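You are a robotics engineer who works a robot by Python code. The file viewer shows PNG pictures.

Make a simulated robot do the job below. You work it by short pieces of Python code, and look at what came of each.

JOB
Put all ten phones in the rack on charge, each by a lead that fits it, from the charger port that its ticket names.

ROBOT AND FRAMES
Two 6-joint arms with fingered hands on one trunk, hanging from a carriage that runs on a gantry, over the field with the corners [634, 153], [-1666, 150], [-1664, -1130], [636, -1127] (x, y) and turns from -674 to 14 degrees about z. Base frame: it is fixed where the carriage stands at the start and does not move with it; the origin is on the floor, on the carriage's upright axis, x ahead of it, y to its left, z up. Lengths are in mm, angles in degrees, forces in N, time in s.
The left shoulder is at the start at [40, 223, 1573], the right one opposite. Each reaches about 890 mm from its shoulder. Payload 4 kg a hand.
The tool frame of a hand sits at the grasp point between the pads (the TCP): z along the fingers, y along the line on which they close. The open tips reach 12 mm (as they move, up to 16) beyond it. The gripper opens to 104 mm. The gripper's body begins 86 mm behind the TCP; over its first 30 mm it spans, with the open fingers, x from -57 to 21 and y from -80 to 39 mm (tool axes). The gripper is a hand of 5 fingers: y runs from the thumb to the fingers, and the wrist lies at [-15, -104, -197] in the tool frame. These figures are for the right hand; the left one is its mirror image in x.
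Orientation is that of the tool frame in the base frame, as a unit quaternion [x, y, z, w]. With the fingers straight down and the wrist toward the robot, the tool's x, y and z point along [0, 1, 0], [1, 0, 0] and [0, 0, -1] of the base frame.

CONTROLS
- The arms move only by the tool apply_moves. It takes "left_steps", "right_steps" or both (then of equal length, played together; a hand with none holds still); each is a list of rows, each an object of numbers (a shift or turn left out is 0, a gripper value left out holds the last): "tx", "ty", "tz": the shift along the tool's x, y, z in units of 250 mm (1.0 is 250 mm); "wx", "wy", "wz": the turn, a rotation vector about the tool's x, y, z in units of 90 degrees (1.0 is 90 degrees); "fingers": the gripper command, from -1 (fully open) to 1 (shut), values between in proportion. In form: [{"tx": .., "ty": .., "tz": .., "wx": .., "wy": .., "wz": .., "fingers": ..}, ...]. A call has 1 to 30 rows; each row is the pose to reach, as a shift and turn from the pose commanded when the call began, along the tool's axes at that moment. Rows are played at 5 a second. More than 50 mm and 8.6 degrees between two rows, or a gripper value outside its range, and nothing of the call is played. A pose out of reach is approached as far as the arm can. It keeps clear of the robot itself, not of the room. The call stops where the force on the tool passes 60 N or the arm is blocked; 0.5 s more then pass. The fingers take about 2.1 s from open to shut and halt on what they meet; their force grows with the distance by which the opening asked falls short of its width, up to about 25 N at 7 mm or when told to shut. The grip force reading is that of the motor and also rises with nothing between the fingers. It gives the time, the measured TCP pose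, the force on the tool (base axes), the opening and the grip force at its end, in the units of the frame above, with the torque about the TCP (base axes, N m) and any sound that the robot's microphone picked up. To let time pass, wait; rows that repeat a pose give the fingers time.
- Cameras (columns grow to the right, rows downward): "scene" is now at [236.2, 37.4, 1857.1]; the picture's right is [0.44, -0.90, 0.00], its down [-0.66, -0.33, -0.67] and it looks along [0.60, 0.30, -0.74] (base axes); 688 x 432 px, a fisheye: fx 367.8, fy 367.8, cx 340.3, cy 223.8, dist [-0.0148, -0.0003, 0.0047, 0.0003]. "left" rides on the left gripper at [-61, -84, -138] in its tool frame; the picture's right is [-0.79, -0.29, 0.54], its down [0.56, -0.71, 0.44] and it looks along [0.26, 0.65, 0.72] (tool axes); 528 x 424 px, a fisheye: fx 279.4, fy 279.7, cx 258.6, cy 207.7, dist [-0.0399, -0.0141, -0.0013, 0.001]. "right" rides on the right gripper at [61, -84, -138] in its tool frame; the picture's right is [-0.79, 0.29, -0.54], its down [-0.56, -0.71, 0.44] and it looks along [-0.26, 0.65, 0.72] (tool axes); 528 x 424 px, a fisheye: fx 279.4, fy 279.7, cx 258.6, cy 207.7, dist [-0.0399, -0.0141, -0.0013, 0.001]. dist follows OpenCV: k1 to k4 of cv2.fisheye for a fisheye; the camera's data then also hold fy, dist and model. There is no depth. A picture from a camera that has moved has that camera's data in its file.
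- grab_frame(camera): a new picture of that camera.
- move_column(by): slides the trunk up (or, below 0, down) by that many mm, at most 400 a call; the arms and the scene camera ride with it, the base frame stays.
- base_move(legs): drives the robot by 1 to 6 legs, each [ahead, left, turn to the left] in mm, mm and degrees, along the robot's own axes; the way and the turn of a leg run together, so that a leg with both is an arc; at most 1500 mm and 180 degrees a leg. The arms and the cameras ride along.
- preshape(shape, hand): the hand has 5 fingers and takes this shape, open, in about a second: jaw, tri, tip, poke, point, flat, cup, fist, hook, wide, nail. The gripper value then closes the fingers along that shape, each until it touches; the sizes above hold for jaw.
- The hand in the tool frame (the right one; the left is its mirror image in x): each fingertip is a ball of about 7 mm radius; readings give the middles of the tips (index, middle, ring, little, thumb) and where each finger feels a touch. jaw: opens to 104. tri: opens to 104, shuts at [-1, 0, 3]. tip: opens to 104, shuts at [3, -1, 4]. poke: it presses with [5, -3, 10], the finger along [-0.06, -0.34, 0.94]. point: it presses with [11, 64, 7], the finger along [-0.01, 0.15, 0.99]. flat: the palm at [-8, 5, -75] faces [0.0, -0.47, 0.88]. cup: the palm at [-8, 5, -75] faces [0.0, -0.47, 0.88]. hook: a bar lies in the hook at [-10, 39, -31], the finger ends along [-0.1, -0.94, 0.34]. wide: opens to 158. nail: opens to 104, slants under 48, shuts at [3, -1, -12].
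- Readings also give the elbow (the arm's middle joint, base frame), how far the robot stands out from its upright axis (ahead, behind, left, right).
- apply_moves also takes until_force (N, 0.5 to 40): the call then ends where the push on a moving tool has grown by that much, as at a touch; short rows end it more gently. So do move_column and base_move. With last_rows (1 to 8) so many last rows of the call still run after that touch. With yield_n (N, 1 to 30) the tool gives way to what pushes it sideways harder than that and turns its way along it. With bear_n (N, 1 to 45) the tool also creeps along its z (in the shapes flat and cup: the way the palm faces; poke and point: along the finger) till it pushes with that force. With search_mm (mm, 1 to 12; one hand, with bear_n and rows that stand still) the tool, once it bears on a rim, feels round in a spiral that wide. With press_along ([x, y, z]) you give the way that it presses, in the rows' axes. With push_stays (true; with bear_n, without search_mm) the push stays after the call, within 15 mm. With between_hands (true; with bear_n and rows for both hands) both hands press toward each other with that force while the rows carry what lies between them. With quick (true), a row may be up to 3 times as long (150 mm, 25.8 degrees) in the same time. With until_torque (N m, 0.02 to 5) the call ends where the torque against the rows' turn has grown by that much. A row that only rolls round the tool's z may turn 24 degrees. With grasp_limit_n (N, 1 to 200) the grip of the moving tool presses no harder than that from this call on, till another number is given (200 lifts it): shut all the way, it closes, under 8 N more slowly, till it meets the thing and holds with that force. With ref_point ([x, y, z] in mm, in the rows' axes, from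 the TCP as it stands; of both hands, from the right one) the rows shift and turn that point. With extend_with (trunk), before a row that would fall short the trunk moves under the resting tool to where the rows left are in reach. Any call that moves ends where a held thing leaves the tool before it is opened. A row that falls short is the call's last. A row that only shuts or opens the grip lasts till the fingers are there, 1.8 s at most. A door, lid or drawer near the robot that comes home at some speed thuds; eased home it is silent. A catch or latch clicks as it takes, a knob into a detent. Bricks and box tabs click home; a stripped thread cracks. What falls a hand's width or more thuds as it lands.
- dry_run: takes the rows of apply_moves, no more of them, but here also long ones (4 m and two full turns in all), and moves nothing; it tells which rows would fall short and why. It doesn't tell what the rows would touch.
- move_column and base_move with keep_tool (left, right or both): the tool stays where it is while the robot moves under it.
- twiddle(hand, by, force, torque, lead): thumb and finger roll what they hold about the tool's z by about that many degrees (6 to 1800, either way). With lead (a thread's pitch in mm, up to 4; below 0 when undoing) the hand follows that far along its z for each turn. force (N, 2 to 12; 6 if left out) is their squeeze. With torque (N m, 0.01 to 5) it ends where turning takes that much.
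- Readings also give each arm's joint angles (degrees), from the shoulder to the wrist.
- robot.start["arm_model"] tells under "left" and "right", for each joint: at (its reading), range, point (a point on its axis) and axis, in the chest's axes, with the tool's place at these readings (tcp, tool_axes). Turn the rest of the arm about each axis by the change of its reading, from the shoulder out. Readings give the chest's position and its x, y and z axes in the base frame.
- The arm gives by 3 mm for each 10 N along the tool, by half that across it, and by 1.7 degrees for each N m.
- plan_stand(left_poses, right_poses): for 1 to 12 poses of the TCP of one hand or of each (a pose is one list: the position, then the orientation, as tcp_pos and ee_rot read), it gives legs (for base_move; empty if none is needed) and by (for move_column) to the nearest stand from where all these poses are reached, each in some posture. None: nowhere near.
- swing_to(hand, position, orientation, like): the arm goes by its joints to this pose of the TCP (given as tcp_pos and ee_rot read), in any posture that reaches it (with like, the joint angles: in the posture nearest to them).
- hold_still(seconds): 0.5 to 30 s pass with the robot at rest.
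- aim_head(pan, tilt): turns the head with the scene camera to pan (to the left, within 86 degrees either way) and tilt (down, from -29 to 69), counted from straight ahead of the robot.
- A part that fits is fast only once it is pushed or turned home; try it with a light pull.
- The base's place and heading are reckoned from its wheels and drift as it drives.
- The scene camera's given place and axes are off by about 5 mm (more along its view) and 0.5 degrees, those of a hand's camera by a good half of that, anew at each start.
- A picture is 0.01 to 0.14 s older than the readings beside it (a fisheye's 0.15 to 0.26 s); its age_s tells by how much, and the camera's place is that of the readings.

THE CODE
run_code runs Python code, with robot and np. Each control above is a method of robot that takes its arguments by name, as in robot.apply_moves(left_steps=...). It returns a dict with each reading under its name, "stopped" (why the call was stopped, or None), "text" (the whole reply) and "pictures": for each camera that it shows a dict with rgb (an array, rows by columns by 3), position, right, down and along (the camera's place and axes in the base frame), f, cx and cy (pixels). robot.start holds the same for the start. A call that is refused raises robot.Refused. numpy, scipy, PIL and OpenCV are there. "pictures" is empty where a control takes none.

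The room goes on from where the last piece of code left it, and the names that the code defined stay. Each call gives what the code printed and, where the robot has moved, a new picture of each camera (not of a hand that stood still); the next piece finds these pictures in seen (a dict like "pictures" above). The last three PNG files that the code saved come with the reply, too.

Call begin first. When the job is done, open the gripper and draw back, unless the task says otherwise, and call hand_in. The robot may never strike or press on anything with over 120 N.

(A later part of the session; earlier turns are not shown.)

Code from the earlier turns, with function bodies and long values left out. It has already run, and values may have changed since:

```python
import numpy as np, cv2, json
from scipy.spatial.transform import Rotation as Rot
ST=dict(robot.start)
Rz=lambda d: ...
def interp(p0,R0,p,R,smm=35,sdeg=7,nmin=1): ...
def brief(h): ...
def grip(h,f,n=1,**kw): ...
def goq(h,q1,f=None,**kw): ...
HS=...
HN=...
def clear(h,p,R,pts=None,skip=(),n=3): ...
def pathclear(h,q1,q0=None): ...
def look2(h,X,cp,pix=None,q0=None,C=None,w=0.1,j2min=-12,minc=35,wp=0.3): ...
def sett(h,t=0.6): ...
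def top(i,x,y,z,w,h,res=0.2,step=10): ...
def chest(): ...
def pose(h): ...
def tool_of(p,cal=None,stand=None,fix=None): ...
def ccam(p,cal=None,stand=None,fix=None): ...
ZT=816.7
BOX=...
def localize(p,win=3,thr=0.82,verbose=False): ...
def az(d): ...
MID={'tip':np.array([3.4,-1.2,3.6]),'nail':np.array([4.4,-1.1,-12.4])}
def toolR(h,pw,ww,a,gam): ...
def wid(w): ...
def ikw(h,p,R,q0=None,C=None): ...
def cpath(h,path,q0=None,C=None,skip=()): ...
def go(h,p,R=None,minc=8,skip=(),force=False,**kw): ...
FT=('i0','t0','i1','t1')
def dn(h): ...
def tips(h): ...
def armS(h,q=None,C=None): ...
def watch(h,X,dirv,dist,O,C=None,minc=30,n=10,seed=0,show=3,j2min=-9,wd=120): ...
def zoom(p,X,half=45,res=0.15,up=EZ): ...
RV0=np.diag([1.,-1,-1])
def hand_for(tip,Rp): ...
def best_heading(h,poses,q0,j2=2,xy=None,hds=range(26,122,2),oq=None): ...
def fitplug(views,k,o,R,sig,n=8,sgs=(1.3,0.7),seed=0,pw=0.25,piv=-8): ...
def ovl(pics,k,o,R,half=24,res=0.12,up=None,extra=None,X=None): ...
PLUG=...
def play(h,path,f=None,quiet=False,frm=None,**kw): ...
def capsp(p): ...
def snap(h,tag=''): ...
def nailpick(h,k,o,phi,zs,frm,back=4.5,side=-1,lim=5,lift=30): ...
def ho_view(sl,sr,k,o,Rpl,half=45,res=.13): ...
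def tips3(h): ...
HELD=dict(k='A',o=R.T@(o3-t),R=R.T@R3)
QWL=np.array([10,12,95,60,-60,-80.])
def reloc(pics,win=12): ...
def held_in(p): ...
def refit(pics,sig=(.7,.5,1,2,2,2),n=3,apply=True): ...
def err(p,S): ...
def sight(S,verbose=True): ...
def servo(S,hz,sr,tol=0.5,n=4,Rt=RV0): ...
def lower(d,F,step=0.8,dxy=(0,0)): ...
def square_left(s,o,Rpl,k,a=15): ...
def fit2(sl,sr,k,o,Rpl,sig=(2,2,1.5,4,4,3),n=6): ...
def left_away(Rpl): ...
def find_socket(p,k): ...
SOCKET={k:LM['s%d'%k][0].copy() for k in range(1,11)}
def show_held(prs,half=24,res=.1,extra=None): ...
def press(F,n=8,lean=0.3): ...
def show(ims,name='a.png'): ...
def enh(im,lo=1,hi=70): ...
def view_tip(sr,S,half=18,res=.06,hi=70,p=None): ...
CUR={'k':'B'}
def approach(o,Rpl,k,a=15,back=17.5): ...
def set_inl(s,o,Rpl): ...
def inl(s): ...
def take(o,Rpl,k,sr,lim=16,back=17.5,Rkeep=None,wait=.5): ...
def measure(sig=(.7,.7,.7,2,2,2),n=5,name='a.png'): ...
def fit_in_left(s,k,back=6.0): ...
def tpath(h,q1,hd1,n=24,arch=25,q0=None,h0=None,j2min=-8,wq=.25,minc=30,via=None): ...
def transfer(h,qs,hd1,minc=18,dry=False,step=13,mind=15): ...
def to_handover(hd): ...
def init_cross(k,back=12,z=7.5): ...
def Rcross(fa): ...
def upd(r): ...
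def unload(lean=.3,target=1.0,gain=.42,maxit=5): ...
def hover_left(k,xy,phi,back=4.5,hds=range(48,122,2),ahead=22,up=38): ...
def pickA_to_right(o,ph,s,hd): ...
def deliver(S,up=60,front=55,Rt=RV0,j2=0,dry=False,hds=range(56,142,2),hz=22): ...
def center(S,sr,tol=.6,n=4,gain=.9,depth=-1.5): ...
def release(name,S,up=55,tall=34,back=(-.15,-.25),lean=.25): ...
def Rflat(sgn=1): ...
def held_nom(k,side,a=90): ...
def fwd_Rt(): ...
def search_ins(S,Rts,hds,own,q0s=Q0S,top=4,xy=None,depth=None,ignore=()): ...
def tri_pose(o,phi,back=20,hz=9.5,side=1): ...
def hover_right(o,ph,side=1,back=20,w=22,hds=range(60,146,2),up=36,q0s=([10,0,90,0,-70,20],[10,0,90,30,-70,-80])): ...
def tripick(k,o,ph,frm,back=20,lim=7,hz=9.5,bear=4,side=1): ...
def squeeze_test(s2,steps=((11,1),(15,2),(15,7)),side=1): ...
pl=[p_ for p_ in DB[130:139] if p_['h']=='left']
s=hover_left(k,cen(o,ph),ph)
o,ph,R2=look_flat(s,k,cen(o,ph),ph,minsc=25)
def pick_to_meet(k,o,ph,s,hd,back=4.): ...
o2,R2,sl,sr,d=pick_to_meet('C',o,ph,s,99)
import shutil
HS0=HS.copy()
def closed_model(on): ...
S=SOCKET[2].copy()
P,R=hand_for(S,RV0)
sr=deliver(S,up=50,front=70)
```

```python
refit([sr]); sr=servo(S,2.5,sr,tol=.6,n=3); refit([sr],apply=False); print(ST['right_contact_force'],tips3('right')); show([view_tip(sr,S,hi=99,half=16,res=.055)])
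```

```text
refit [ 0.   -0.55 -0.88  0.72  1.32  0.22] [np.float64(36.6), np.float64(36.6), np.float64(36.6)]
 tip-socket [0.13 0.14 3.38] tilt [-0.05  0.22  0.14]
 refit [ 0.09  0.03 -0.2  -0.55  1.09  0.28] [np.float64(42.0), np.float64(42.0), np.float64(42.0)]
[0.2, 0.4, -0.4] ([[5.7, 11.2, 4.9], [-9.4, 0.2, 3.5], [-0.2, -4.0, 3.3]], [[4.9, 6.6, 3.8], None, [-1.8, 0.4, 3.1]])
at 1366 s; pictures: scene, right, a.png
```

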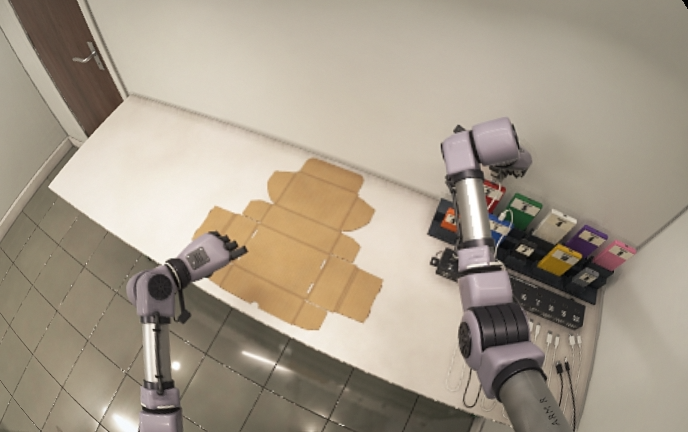

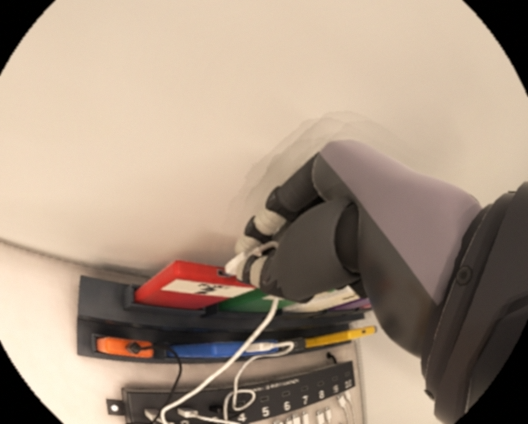

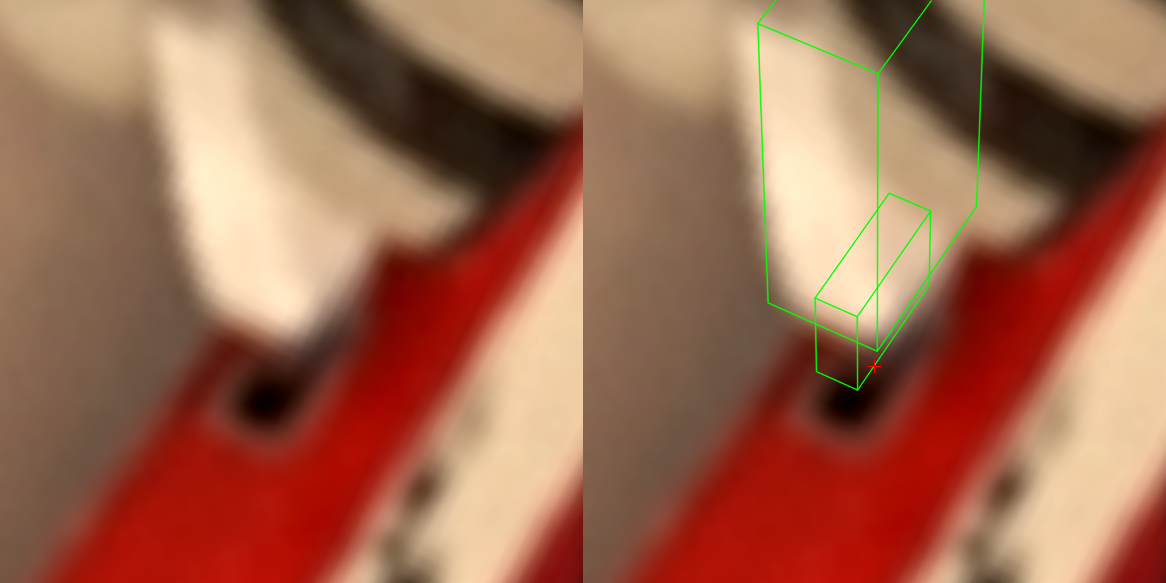

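```python
upd(robot.preshape(shape='fist',hand='left')); HS[:]=HS0
qw=watch('left',S+[0,0,15],[-1,-.35,.05],200,armS('right'),n=10); closed_model(True)
```

```text
7594 [  53.   -9.   25.  127.  -66. -164.] cam-X [-303. -242.    6.] pix [494. 119.] tcp [ 240.  400. 1150.] [(138, 'back', 't0')] 153
7597 [  53.   -9.   25.  127.  -66. -164.] cam-X [-303. -242.    6.] pix [494. 119.] tcp [ 241.  400. 1150.] [(138, 'back', 't0')] 153
8677 [  53.   -9.   25.  119.  -55. -164.] cam-X [-321. -240.  -12.] pix [430.  62.] tcp [ 218.  419. 1107.] [(119, 'back', 'i0')] 165
at 1368 s; pictures: scene, left
```

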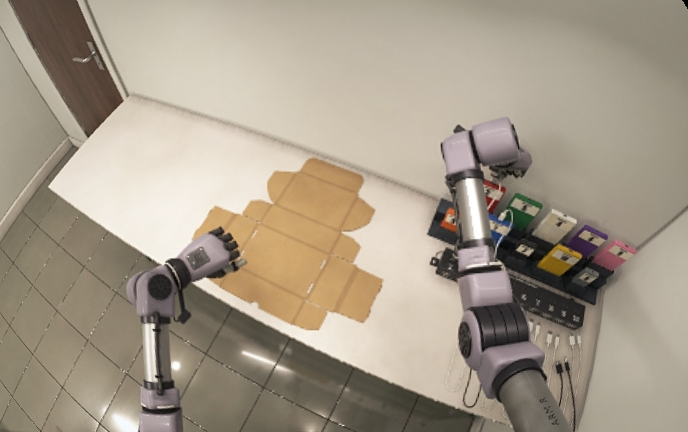

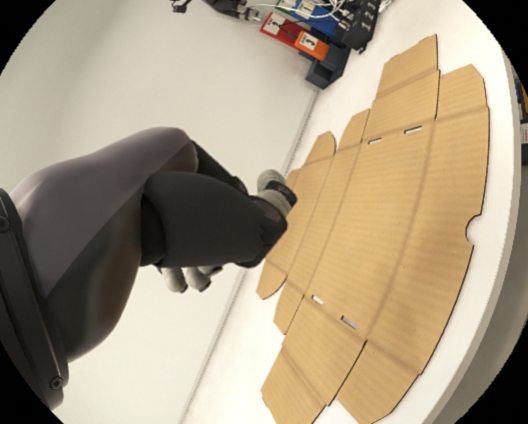

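```python
def avg(h,n=3):
    ps=[snap(h) for i in range(n)]; p=ps[-1]; p['rgb']=np.mean([x['rgb'] for x in ps],0).astype(np.uint8); return p
qw=np.array([52,-8,27,121,-57,-162.]); print(pathclear('left',qw)); goq('left',qw); sett('left',.6); sl=avg('left'); localize(sl,5,verbose=True); sr=avg('right',2); localize(sr,3)
im0=ovl([sl],'C',*held_in(sr),24,.08,extra=[S]); refit([sr,sl],sig=(.7,.8,1,4,4,3),n=5); err(sr,S); print(HELD['o'],HELD['R'][:,2])
show([enh(zoom(sl,held_in(sr)[0]+[0,0,6],24,.08)[0],1,99.5),im0,ovl([sl],'C',*held_in(sr),24,.08,extra=[S])]); show([view_tip(sr,S,hi=99,half=16,res=.055)],'b.png')
```

```text
(110, 'table', 't0')
loc 326 left 2 [ 0.27 -0.22  0.07 -0.01  0.02 -0.03] 0.07
 refit [-0.05  0.01 -0.44 -1.01  1.74  0.81] [np.float64(67.2), np.float64(63.8), np.float64(63.8), np.float64(63.8)]
 tip-socket [ 0.7  -0.15  3.91] tilt [-1.04 -1.51 -0.67]
[ 2.81  0.92 21.42] [ 0.04 -0.07  1.  ]
at 1371 s; pictures: scene, left, a.png, b.png
```

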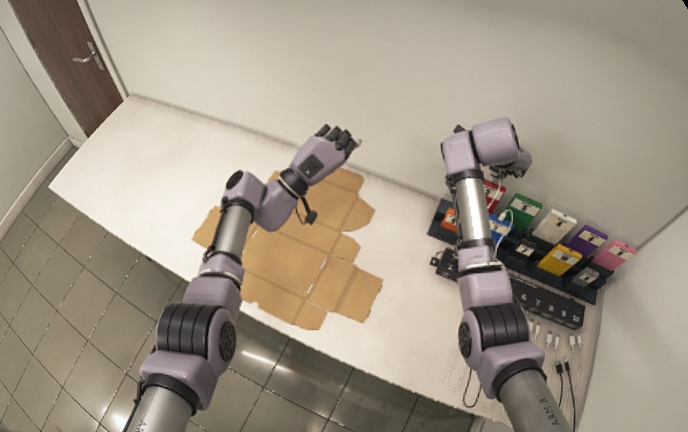

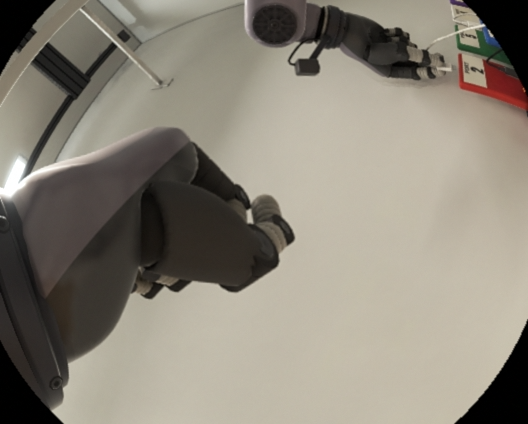

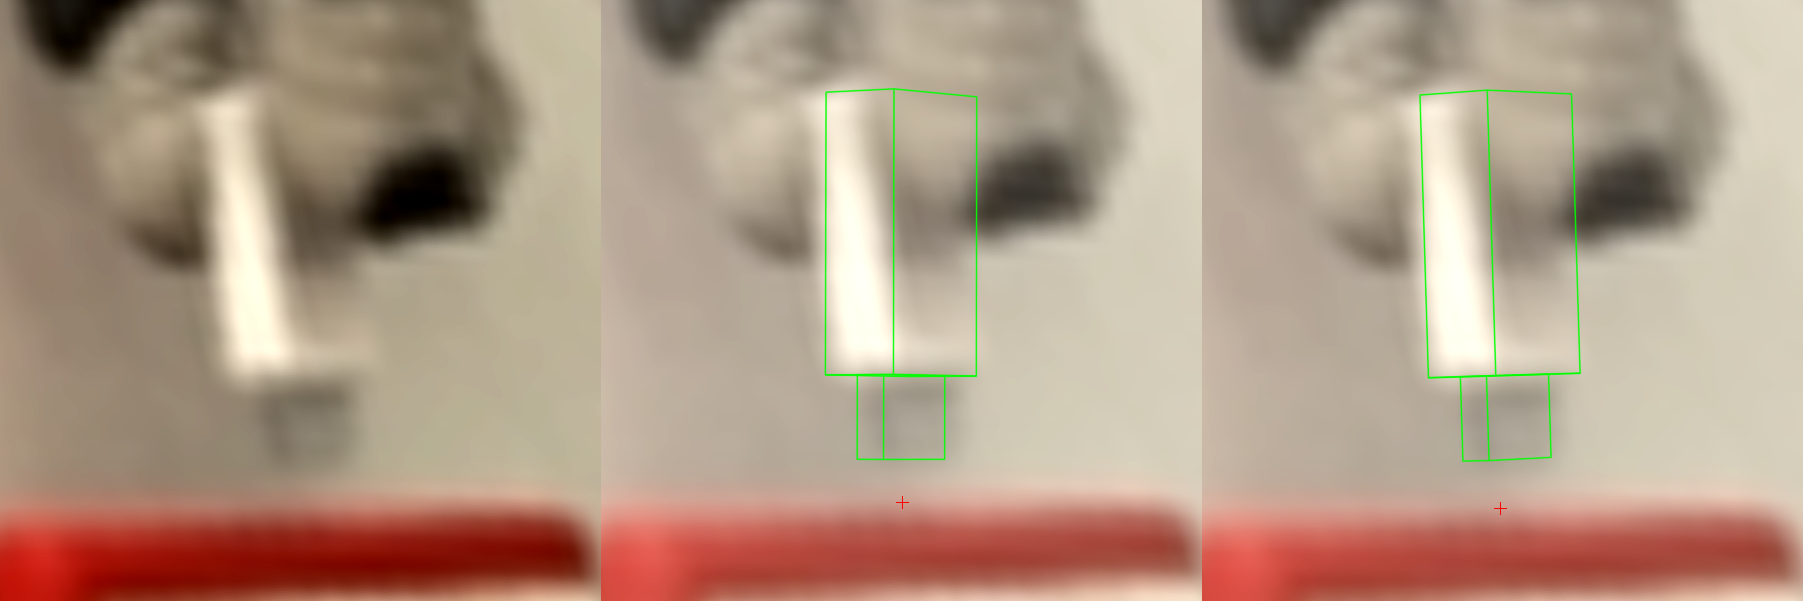

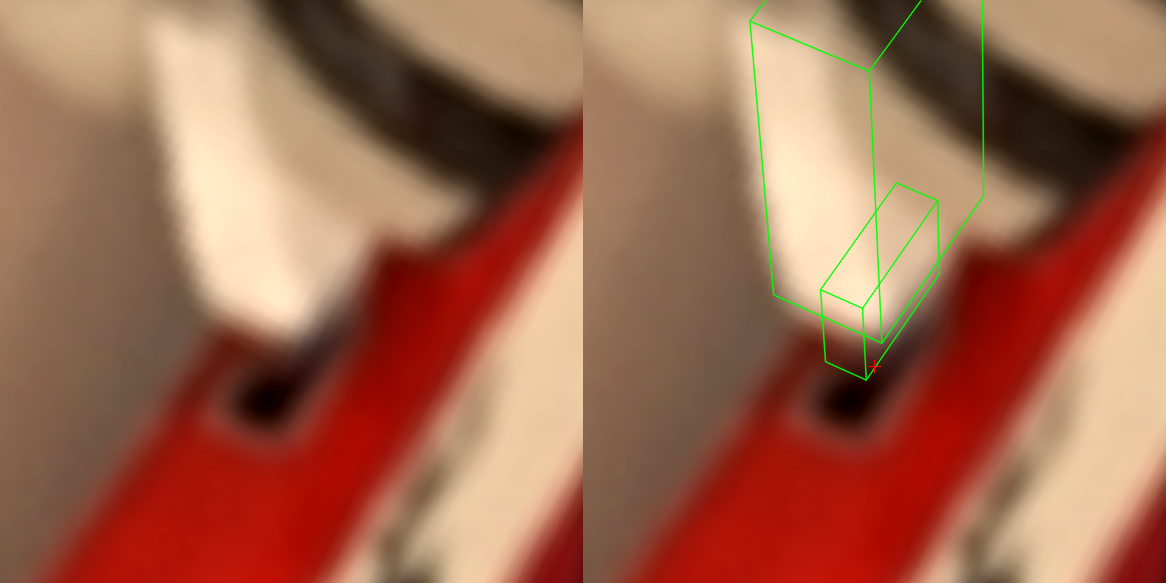

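```python
o_,R_=held_in(sr); V=[(ccam(p),capsp(sr)) for p in(sr,sl)]; res=[]
for seed in range(4):
    o2,R2,v,sc=fitplug(V,'C',o_,R_,(1,1,1,5,7,6),n=6,piv=-15,pw=.15,seed=seed); res.append((sc[0],o2,R2,v)); print(v,sc,'tip',o2+R2[:,2]*6.7-S,'axis',R2[:,2],'x',R2[:,0])
_,o2,R2,v=max(res,key=lambda a:a[0])
show([ovl([sl],'C',o2,R2,20,.07,extra=[S]),ovl([sr],'C',o2,R2,20,.07,extra=[S])])
```

```text
[-0.23  0.24 -0.24 -0.01  0.87  3.59] [np.float64(64.2), np.float64(64.1), np.float64(64.1), np.float64(64.1)] tip [ 0.79 -0.41  4.16] axis [ 0.04 -0.02 -1.  ] x [ 1.   -0.07  0.04]
[-0.5   0.44 -0.48  0.53  1.67  3.72] [np.float64(64.1), np.float64(64.1), np.float64(64.1), np.float64(64.1)] tip [ 0.82 -0.41  4.41] axis [ 0.06 -0.01 -1.  ] x [ 1.   -0.08  0.06]
[ 0.05  0.02  0.09 -5.11 -7.5   1.63] [np.float64(64.6), np.float64(64.1), np.float64(64.1), np.float64(64.1)] tip [-2.14 -2.02  4.05] axis [-0.11 -0.1  -0.99] x [ 0.99 -0.05 -0.1 ]
[-0.51  0.45 -0.47  0.51  1.66  3.91] [np.float64(64.2), np.float64(64.2), np.float64(64.1), np.float64(64.1)] tip [ 0.81 -0.43  4.4 ] axis [ 0.06 -0.01 -1.  ] x [ 1.   -0.08  0.06]
at 1371 s; pictures: a.png
```

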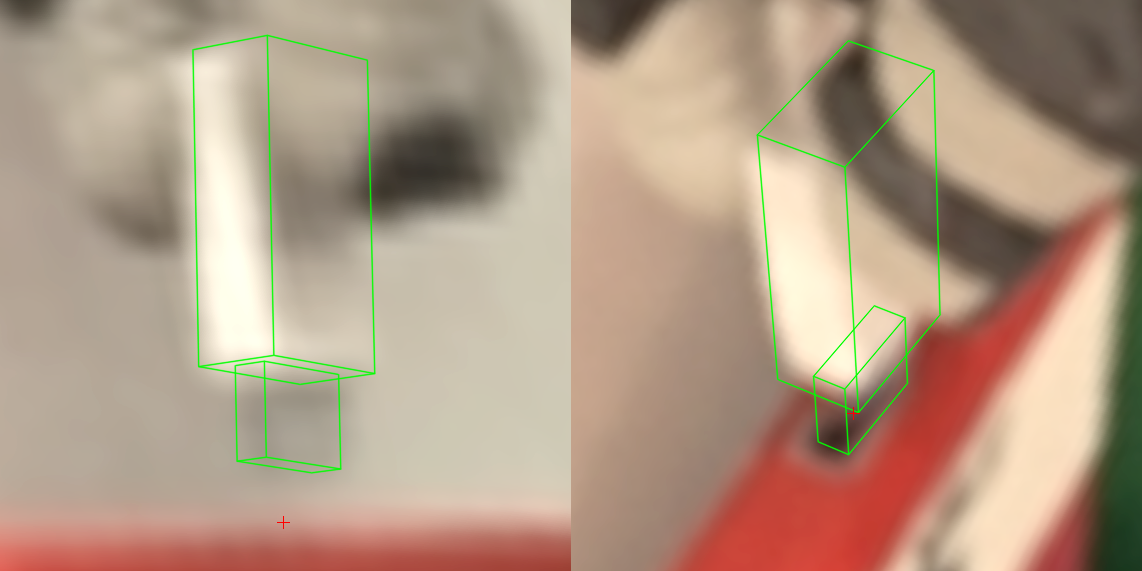

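```python
_,o2,R2,v=res[0]; R2=Rot.from_rotvec(np.radians(2.0)*np.array([-.78,-.62,0])).as_matrix()@R2; print(R2[:,2])
t,R=tool_of(sr); HELD.update(o=R.T@(o2-t),R=R.T@R2); print(HELD['o'],HELD['R'][:,2],HELD['R'][:,0])
sr=servo(S,2.5,sr,tol=.6,n=3); fw=chest()[1][:2,0]; lower(8,2.5,dxy=-fw*.5); sr,e=sight(S); sr,e=center(S,sr); print(ST['right_contact_force'],tips3('right'))
sl=avg('left'); localize(sl,5); show([view_tip(sr,S,hi=99,half=16,res=.06),ovl([sl],'C',*held_in(sr),20,.075,extra=[S])])
```

```text
[ 0.06 -0.05 -1.  ]
[ 2.69  0.71 21.17] [-0.   -0.08  1.  ] [-0.93  0.36  0.03]
 tip-socket [-0.46 -0.35  4.21] tilt [ 0.27  0.19 -0.02]
 tip-socket [0.74 0.54 2.08] tilt [-0.24 -0.05 -0.12]
 tip-socket [ 0.46 -0.48  1.87] tilt [-0.2  -0.01 -0.06]
 lower [-0.39  0.59 -2.31] F [-0.6, 0.6, 1.0] ['stopped in row 6 (right hand): the force on the tool changed by as much as was asked; the '] {}
 tip-socket [ 0.65 -1.31 -0.56] tilt [-0.26 -0.11 -0.06]
 tip-socket [ 0.14 -0.62  1.  ] tilt [-0.14 -0.05 -0.12]
 tip-socket [-0.34  0.73  0.33] tilt [-0.28 -0.15 -0.11]
 tip-socket [ 0.46 -0.5   0.66] tilt [-0.02 -0.03 -0.09]
 tip-socket [ 0.54 -0.63  0.49] tilt [-0.05 -0.03 -0.08]
[1.3, -0.4, 0.9] ([[6.5, 11.8, 4.6], [-10.4, 0.3, 3.7], [0.4, -2.5, 3.1]], [[5.4, 7.7, 5.4], None, [-0.7, 1.7, 2.7]])
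at 1381 s; pictures: scene, right, a.png
```

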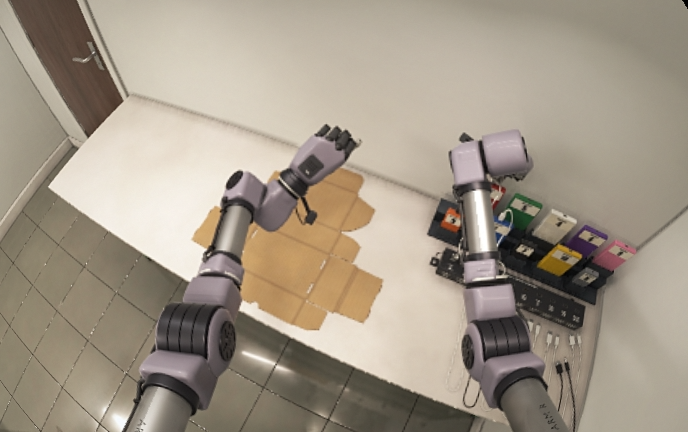

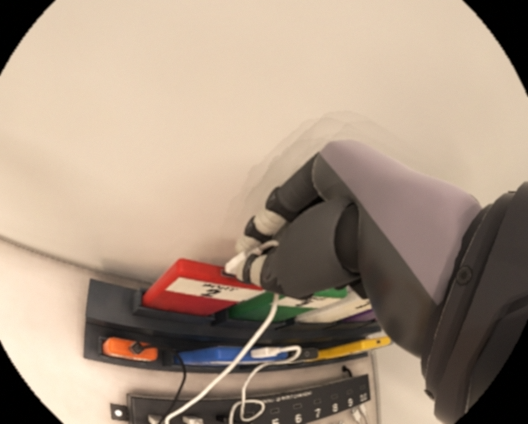

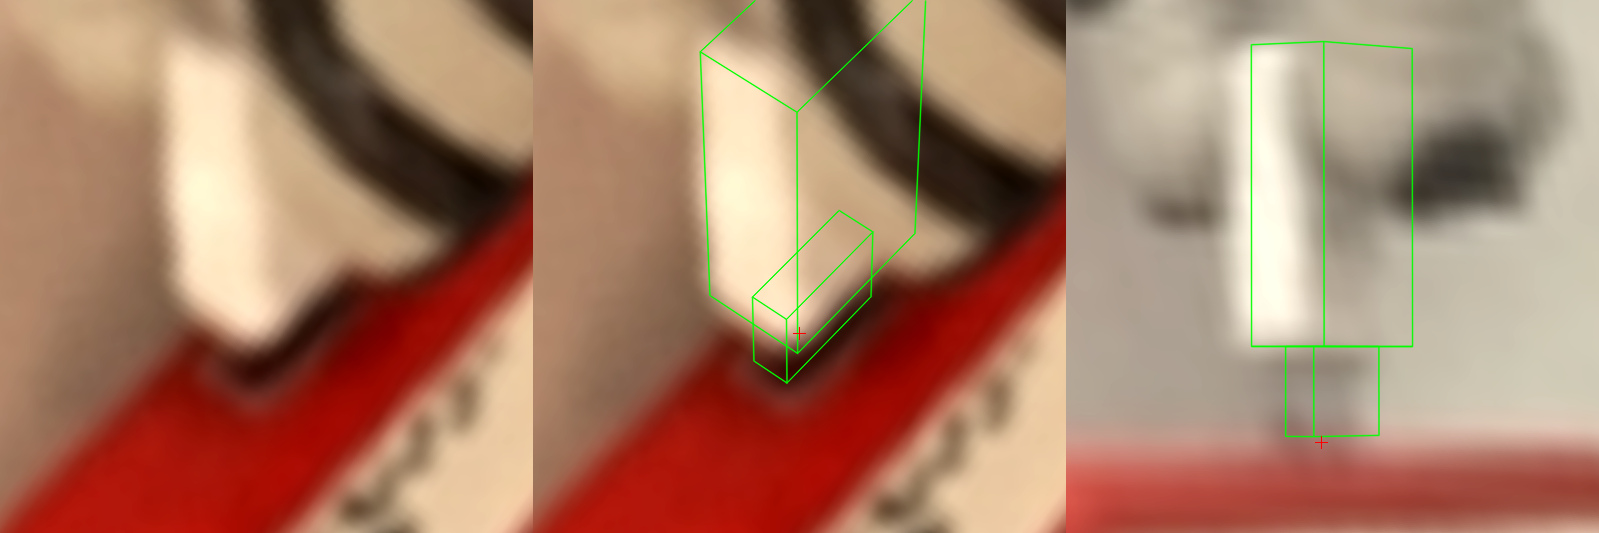

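```python
grip('right',1,2,grasp_limit_n=23); print(ST['right_grip_force'],tips3('right')); r=press(16,n=8); sr,e=sight(S); print(tips3('right'),ST['right_contact_force'],ST['right_grip_force'])
sl=avg('left'); localize(sl,5); show([view_tip(sr,S,hi=99,half=16,res=.06),zoom(sl,S+[0,0,12],20,.075)[0]])
```

```text
16.0 ([[6.4, 11.4, 5.7], [-10.1, 0.3, 1.9], [0.4, -2.5, 3.1]], [[5.4, 6.9, 4.4], None, [-0.7, -0.5, 3.5]])
 !! heard snap at 1383.3
 press 16 [ 0.92  0.98 -6.52] F [-0.9, -0.1, 13.0] ['heard: snap']
 tip-socket [ 1.08 -0.2  -7.41] tilt [ 0.71  0.14 -0.07]
([[5.7, 11.9, 5.2], [-10.7, -0.6, 2.0], [-0.2, -1.8, 2.1]], [[4.9, 8.5, 4.3], None, [-0.8, 1.5, 2.2]]) [-1.6, 1.0, 13.4] 23.3
at 1384 s; pictures: scene, right, a.png
```

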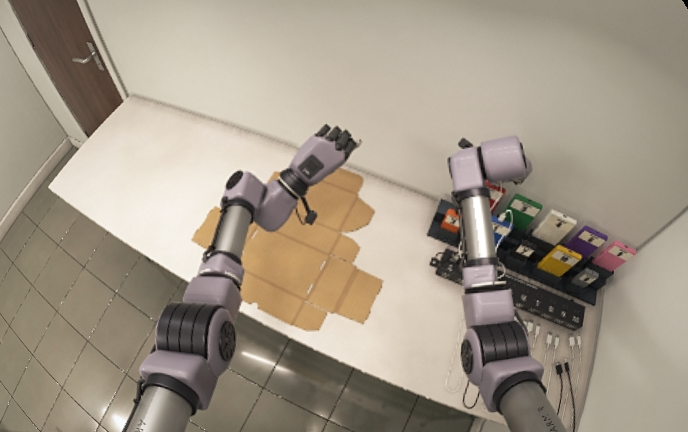

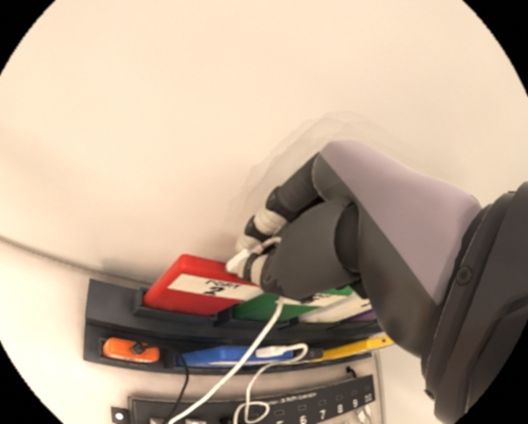

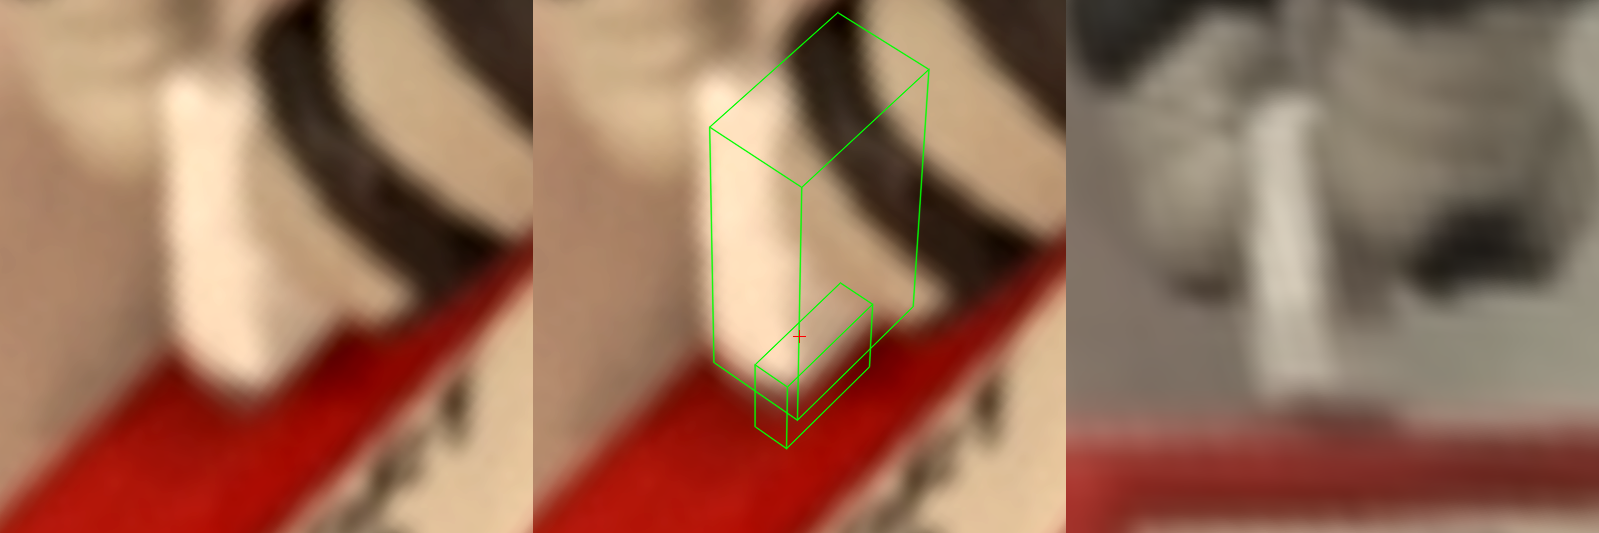

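```python
def side_view(p,S,half=20,res=.07):
    z=zoom(p,S+[0,0,12],half,res); im=enh(z[0],1,99.5)
    for d in(0,22.5): v=int(round(z[1](S+[0,0,d])[1])); cv2.line(im,(0,v),(60,v),(0,255,0),1); cv2.line(im,(im.shape[1]-60,v),(im.shape[1],v),(0,255,0),1)
    return im
im0=side_view(sl,S); r=press(22,n=6); sr,e=sight(S); print(tips3('right'),ST['right_contact_force'],ST['right_grip_force'])
sl=avg('left'); localize(sl,5); show([im0,side_view(sl,S)])
```

```text
press 22 [-0.2  0.8 -2.4] F [-3.6, -0.2, 22.1] []
 tip-socket [ 0.59 -0.1  -9.36] tilt [ 1.12  0.25 -0.  ]
([[5.7, 11.9, 5.2], [-10.7, -0.6, 2.0], [-0.2, -1.8, 2.1]], [[4.5, 9.4, 5.3], None, [-1.2, 1.2, 2.9]]) [-4.0, -0.1, 21.8] 23.1
at 1386 s; pictures: scene, a.png
```

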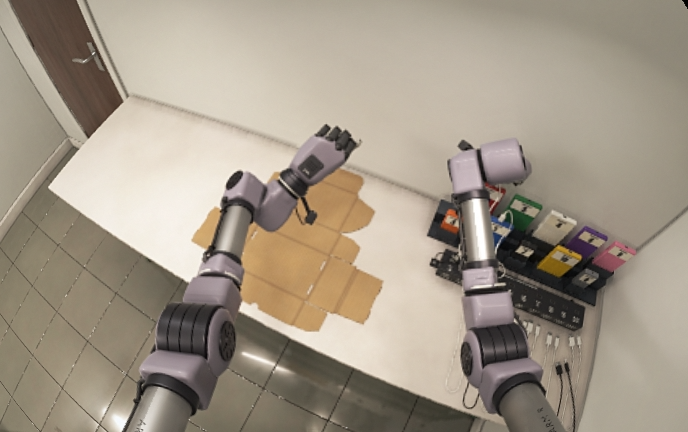

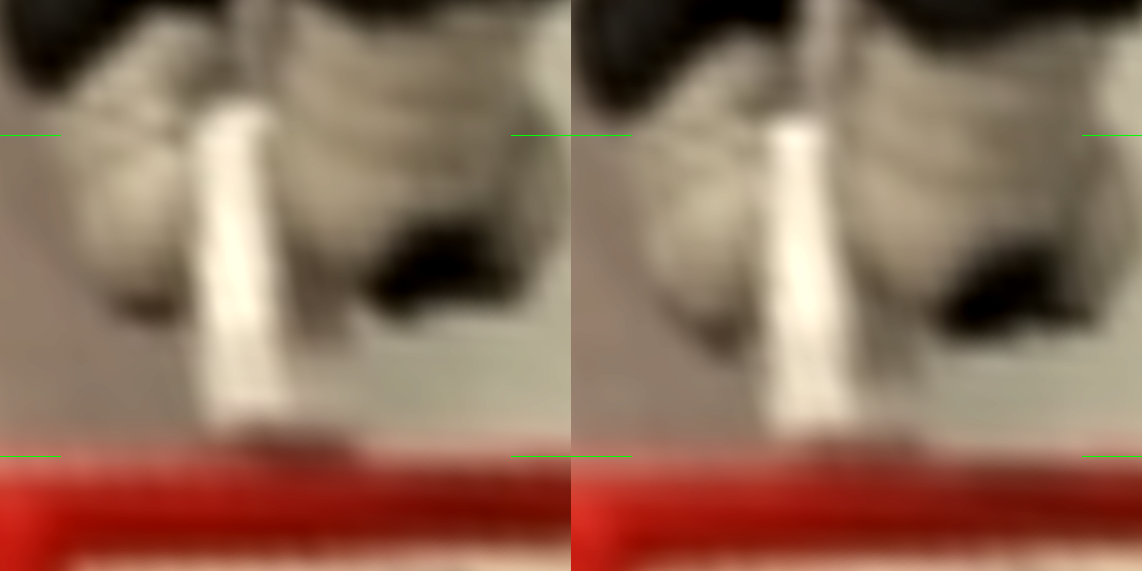

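```python
im0=side_view(sl,S); r=press(28,n=6); sr,e=sight(S); print(tips3('right'),ST['right_contact_force'],ST['right_grip_force'])
sl=avg('left'); localize(sl,5); show([im0,side_view(sl,S)])
```

```text
press 28 [ 0.92 -3.44 -9.19] F [-3.5, 0.5, 22.4] []
 tip-socket [  2.35  -2.25 -18.7 ] tilt [1.5  0.21 0.12]
([[5.7, 11.9, 5.2], [-10.7, -0.6, 2.0], [-0.2, -1.8, 2.1]], [[5.2, 8.4, 4.8], None, [-1.1, 1.1, 4.5]]) [-3.6, 1.4, 23.8] 22.9
at 1388 s; pictures: scene, right, a.png
```

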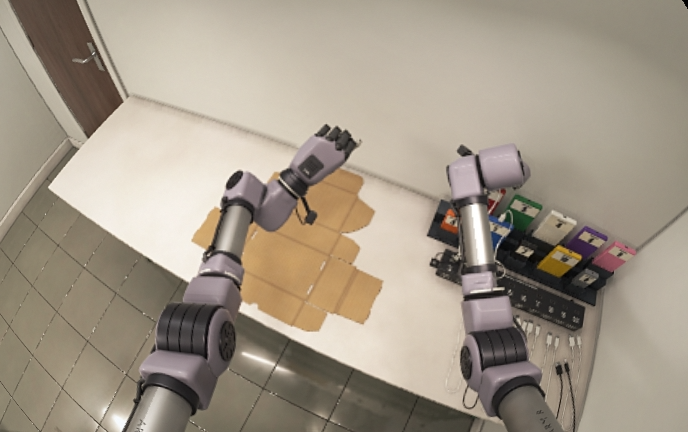

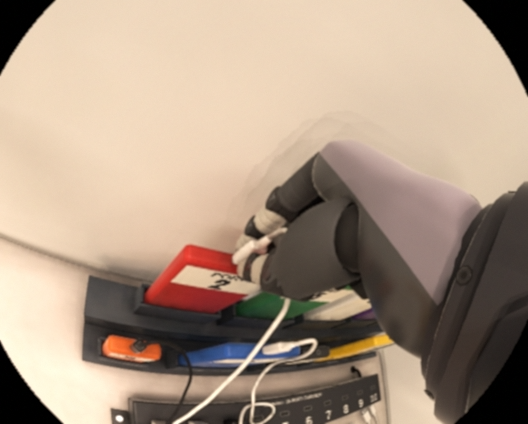

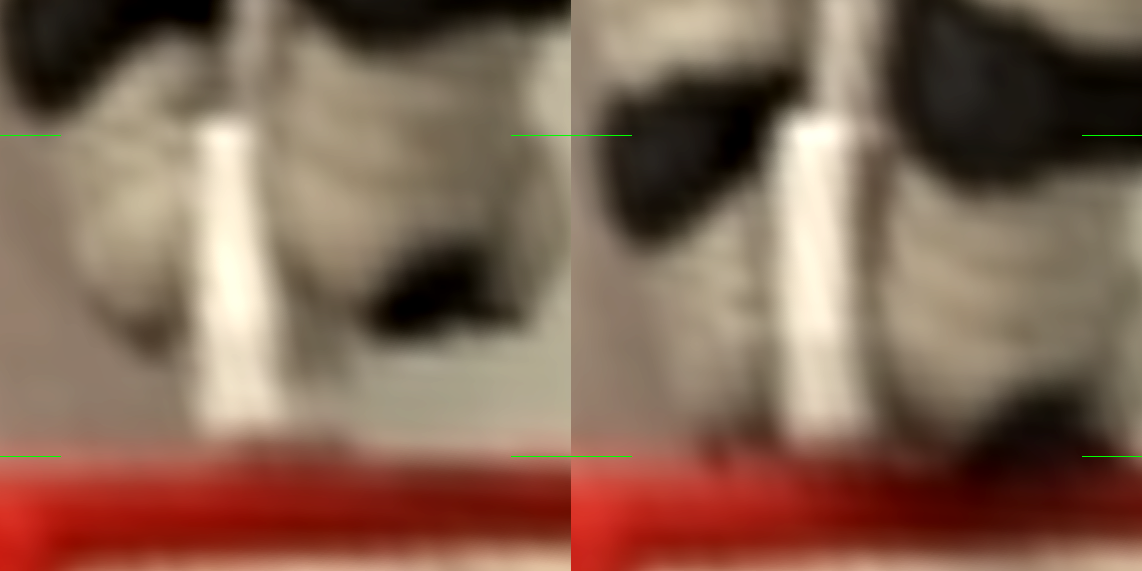

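```python
def release(name,S,up=60,tall=34,back=(-.1,-.3),lean=.2,w=19):
    unload(lean,target=2.,gain=.42,maxit=4)
    grip('right',wid(w),3); r=sett('right',.5); print(' open',r['right_contact_force'],tips3('right')); p,R=pose('right')
    play('right',[(p+[back[0]*max(0,d-30),back[1]*max(0,d-30),d],R) for d in(6,15,28,42,up)],until_force=5); sett('right',.5)
    BOX[name]=[[S[0]-8,S[1]-4,S[2]],[S[0]+8,S[1]+4,S[2]+tall]]; s=snap('right'); localize(s,3); print(brief('right'),ST['right_touch']); return s
s=release('C2',S,up=70,tall=44,w=14); closed_model(False); sl=avg('left'); localize(sl,5)
show([side_view(sl,S),side_view(sl,SOCKET[1]),zoom(s,S+[0,0,15],40,.14)[0]])
```

```text
unloaded [-2.3  0.7  5.4] 3
 open [0.1, 0.0, -0.2] ([[7.4, 14.6, 3.6], [-10.1, 14.1, 3.6], [-0.2, -13.3, 3.1]], None)
right: p=[ 532.95  486.93 1101.16] F=[-1.4, -0.1, -0.6] w=15.4 gf=0.0 q=[ 41.8   3.5  75.6 -28.1 -87.7  43.4] stop=None None
at 1398 s; pictures: scene, right, a.png
```

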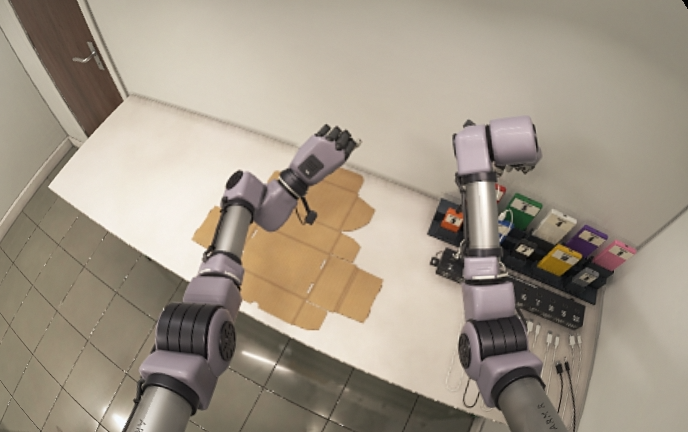

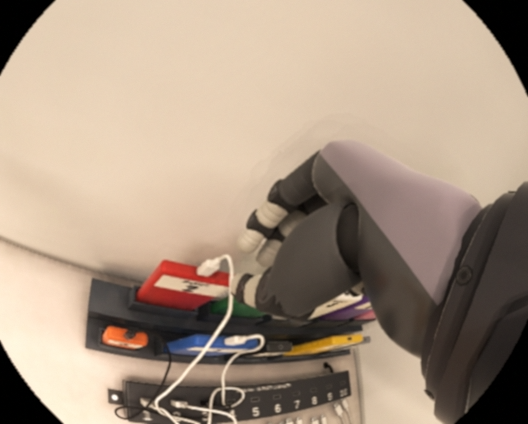

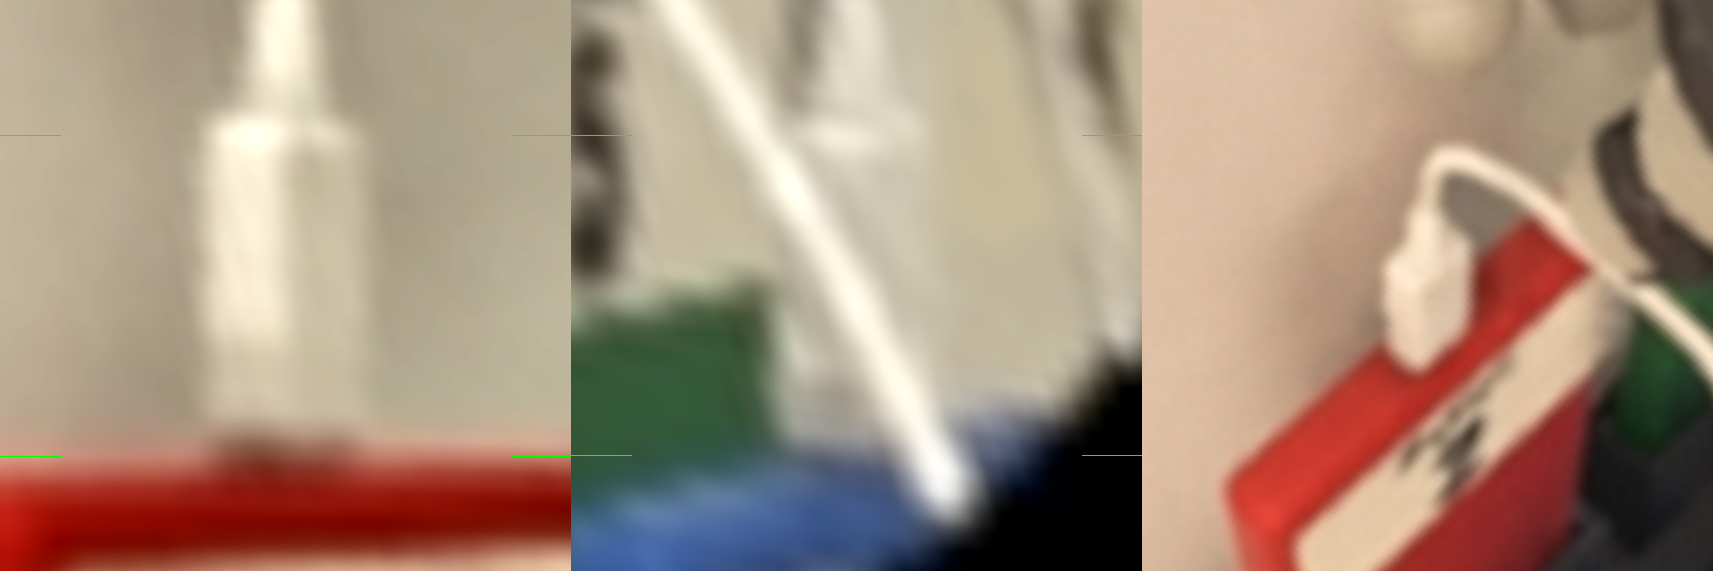

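```python
goq('left',QWL); p,R=pose('right'); go('right',p+[25,-130,10],R,minc=3)
def survey(X=(700,290,825),cp=(660,170,1150),hd=100):
    C=(chest()[0],Rz(hd)); q=look2('right',np.array(X,float),np.array(cp,float),pix=(175,275),q0=[0,5,117,4,-87,10],C=C,j2min=-6)
    transfer('right',tpath('right',q,hd,arch=15),hd,step=25); sett('right',.6); s=snap('right'); reloc([s]); return s
s=survey(); sc=snap('scene')
show([top(s,700,250,ZT+4,400,340,.33,20)]); show([top(s,680,380,858.5,400,130,.33,20)],'b.png')
```

```text
look right q [  7.   0. 119.  -4. -89.   9.] tcp [ 717.  254. 1010.] cam [ 660.  170. 1150.] pix [175. 275.] [(155, 'chg', 'i0')]
 plan [[536, 318, 1078], [737, 278, 1078], [717, 254, 1010]] (107, 'table', 't0') 373 j2 -3
stand [-0.57 -0.54 -0.01] n [11] rms 0.33
at 1410 s; pictures: scene, right, left, a.png, b.png
```

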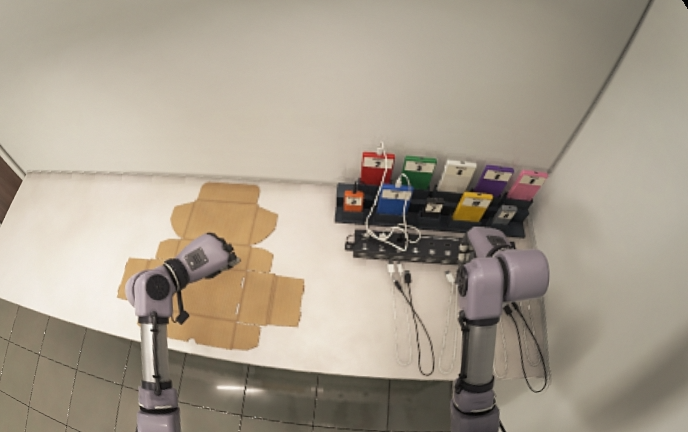

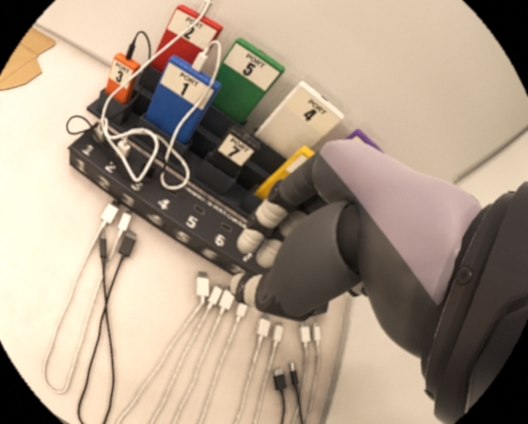

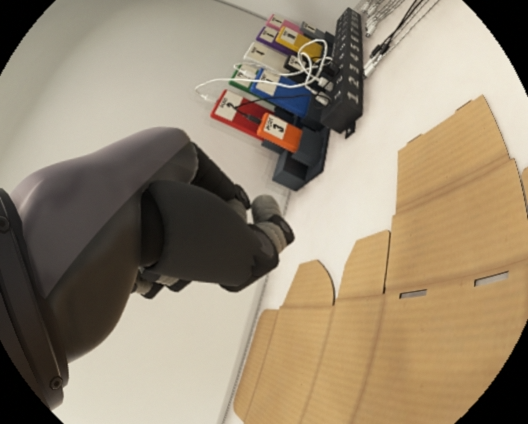

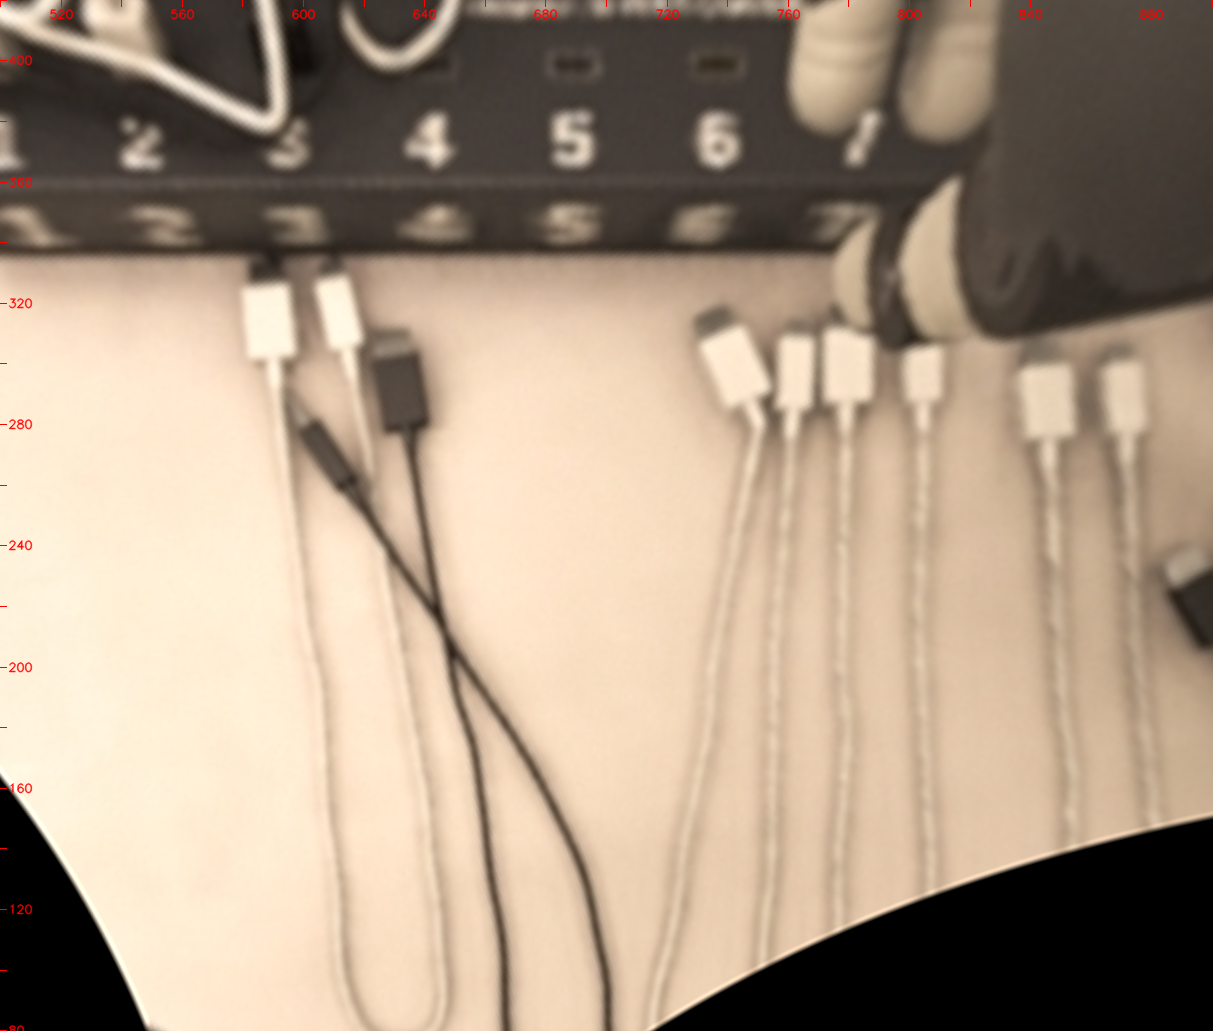

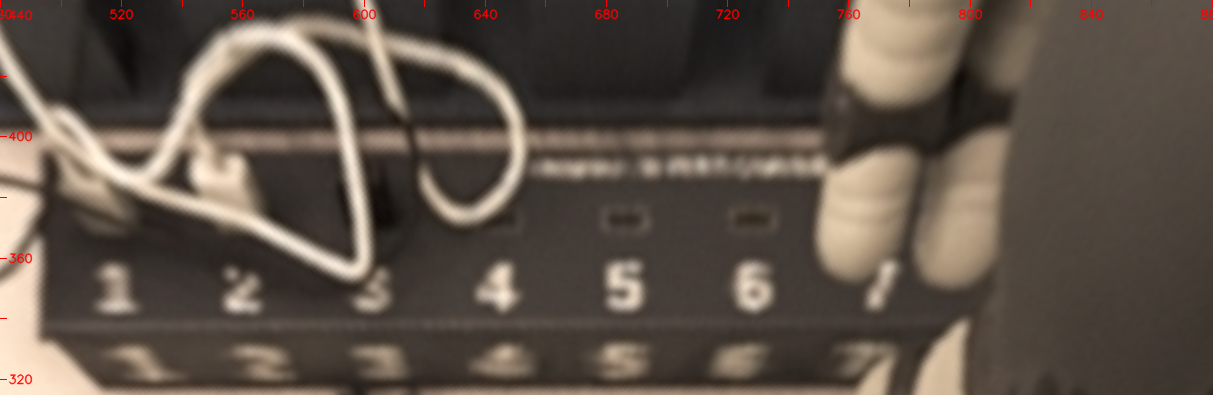

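```python
def cordR(psi,tilt=0): return toolR('right',az(psi+90),az(psi),90+tilt,21)
def cord_plan(xy,psi,way,tilt=0,hds=range(56,140,2),z0=ZT+9.):
    R=cordR(psi,tilt); mm=MID['tip']; pts=[np.r_[xy,z0+45]]+[np.r_[xy,z0]]+[np.array([w[0],w[1],ZT+w[2]]) for w in way]; Rs=[R,R]+[Rz(w[3] if len(w)>3 else 0)@R for w in way]
    pts.append(pts[-1]+[0,0,45]); Rs.append(Rs[-1]); bb=None
    for q0 in([0,0,100,0,-60,60],[0,0,100,30,-60,-70]):
        b=best_heading('right',[(g-R_@mm,R_) for g,R_ in zip(pts,Rs)],q0,j2=5,hds=hds)
        if b and (bb is None or b[0]<bb[0][0]): bb=(b,q0)
    if bb is None: raise Exception('no heading')
    hd=bb[0][1]; C=(chest()[0],Rz(hd)); q,e=ikw('right',pts[0]-R@mm,R,bb[1],C); print(' cord plan',hd,np.round(q),clear('right',pts[1]-R@mm,R,skip=FT),cpath('right',[(g-R_@mm,R_) for g,R_ in zip(pts,Rs)],q,C,skip=FT)); return hd,q,R,pts,Rs
def cord_hover(pl,w=10):
    hd,q,R,pts,Rs=pl
    if ST['right_shape']!='tip': upd(robot.preshape(shape='tip',hand='right'))
    grip('right',wid(w),2,grasp_limit_n=5); transfer('right',tpath('right',q,hd,arch=20),hd,step=25); sett('right',.6); s=snap('right')
    if not reloc([s]): reloc([s,snap('left')])
    return s
def cord_go(pl,s,dxy=(0,0),w=14,smm=14):
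    hd,q,R,pts,Rs=pl; mm=MID['tip']; h='right'; P=pts[1]+np.r_[dxy,0]-R@mm; frm=tool_of(s)
    play(h,interp(*frm,P+[0,0,7],R,smm=12)+[(P+[0,0,7],R)],frm=frm); lower(11,1.8,step=1.3); dz=pose(h)[0]-P; print(' down',dz,ST['right_touch'])
    if dz[2]>4.5: raise Exception('stopped high')
    upd(robot.apply_moves(right_steps=[dict(fingers=1.0)]*6,grasp_limit_n=5,bear_n=2,press_along=dn(h))); print(' shut',tips(h)); s1=snap(h)
    p,R0=pose(h); g=p+R0@mm+[0,0,5]; path=[(g-R0@mm,R0)]
    for g2,R2 in zip(pts[2:-1],Rs[2:-1]): path+=[(gg-RR@mm,RR) for gg,RR in interp(g,R0,g2,R2,smm,5)]; g,R0=g2,R2
    play(h,path); sett(h,.5); s2=snap(h); grip(h,wid(w),2); p,R0=pose(h); play(h,[(p+[0,0,z],R0) for z in(8,22,45)]); sett(h,.5); return s1,s2
pl=cord_plan((681,162),50,[(678,170,60),(680,195,130),(700,215,150),(708,190,120),(712,140,60),(712,100,16)])
s=cord_hover(pl); show([top(s,670,190,ZT+2,120,140,.2,10)])
```

```text
Traceback (most recent call last):
  File "code217", line 24, in <module>
    pl=cord_plan((681,162),50,[(678,170,60),(680,195,130),(700,215,150),(708,190,120),(712,140,60),(712,100,16)])
  File "code217", line 8, in cord_plan
    if bb is None: raise Exception('no heading')
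                   ^^^^^^^^^^^^^^^^^^^^^^^^^^^^^
Exception: no heading
at 1410 s; pictures: none, as the robot has not moved
```

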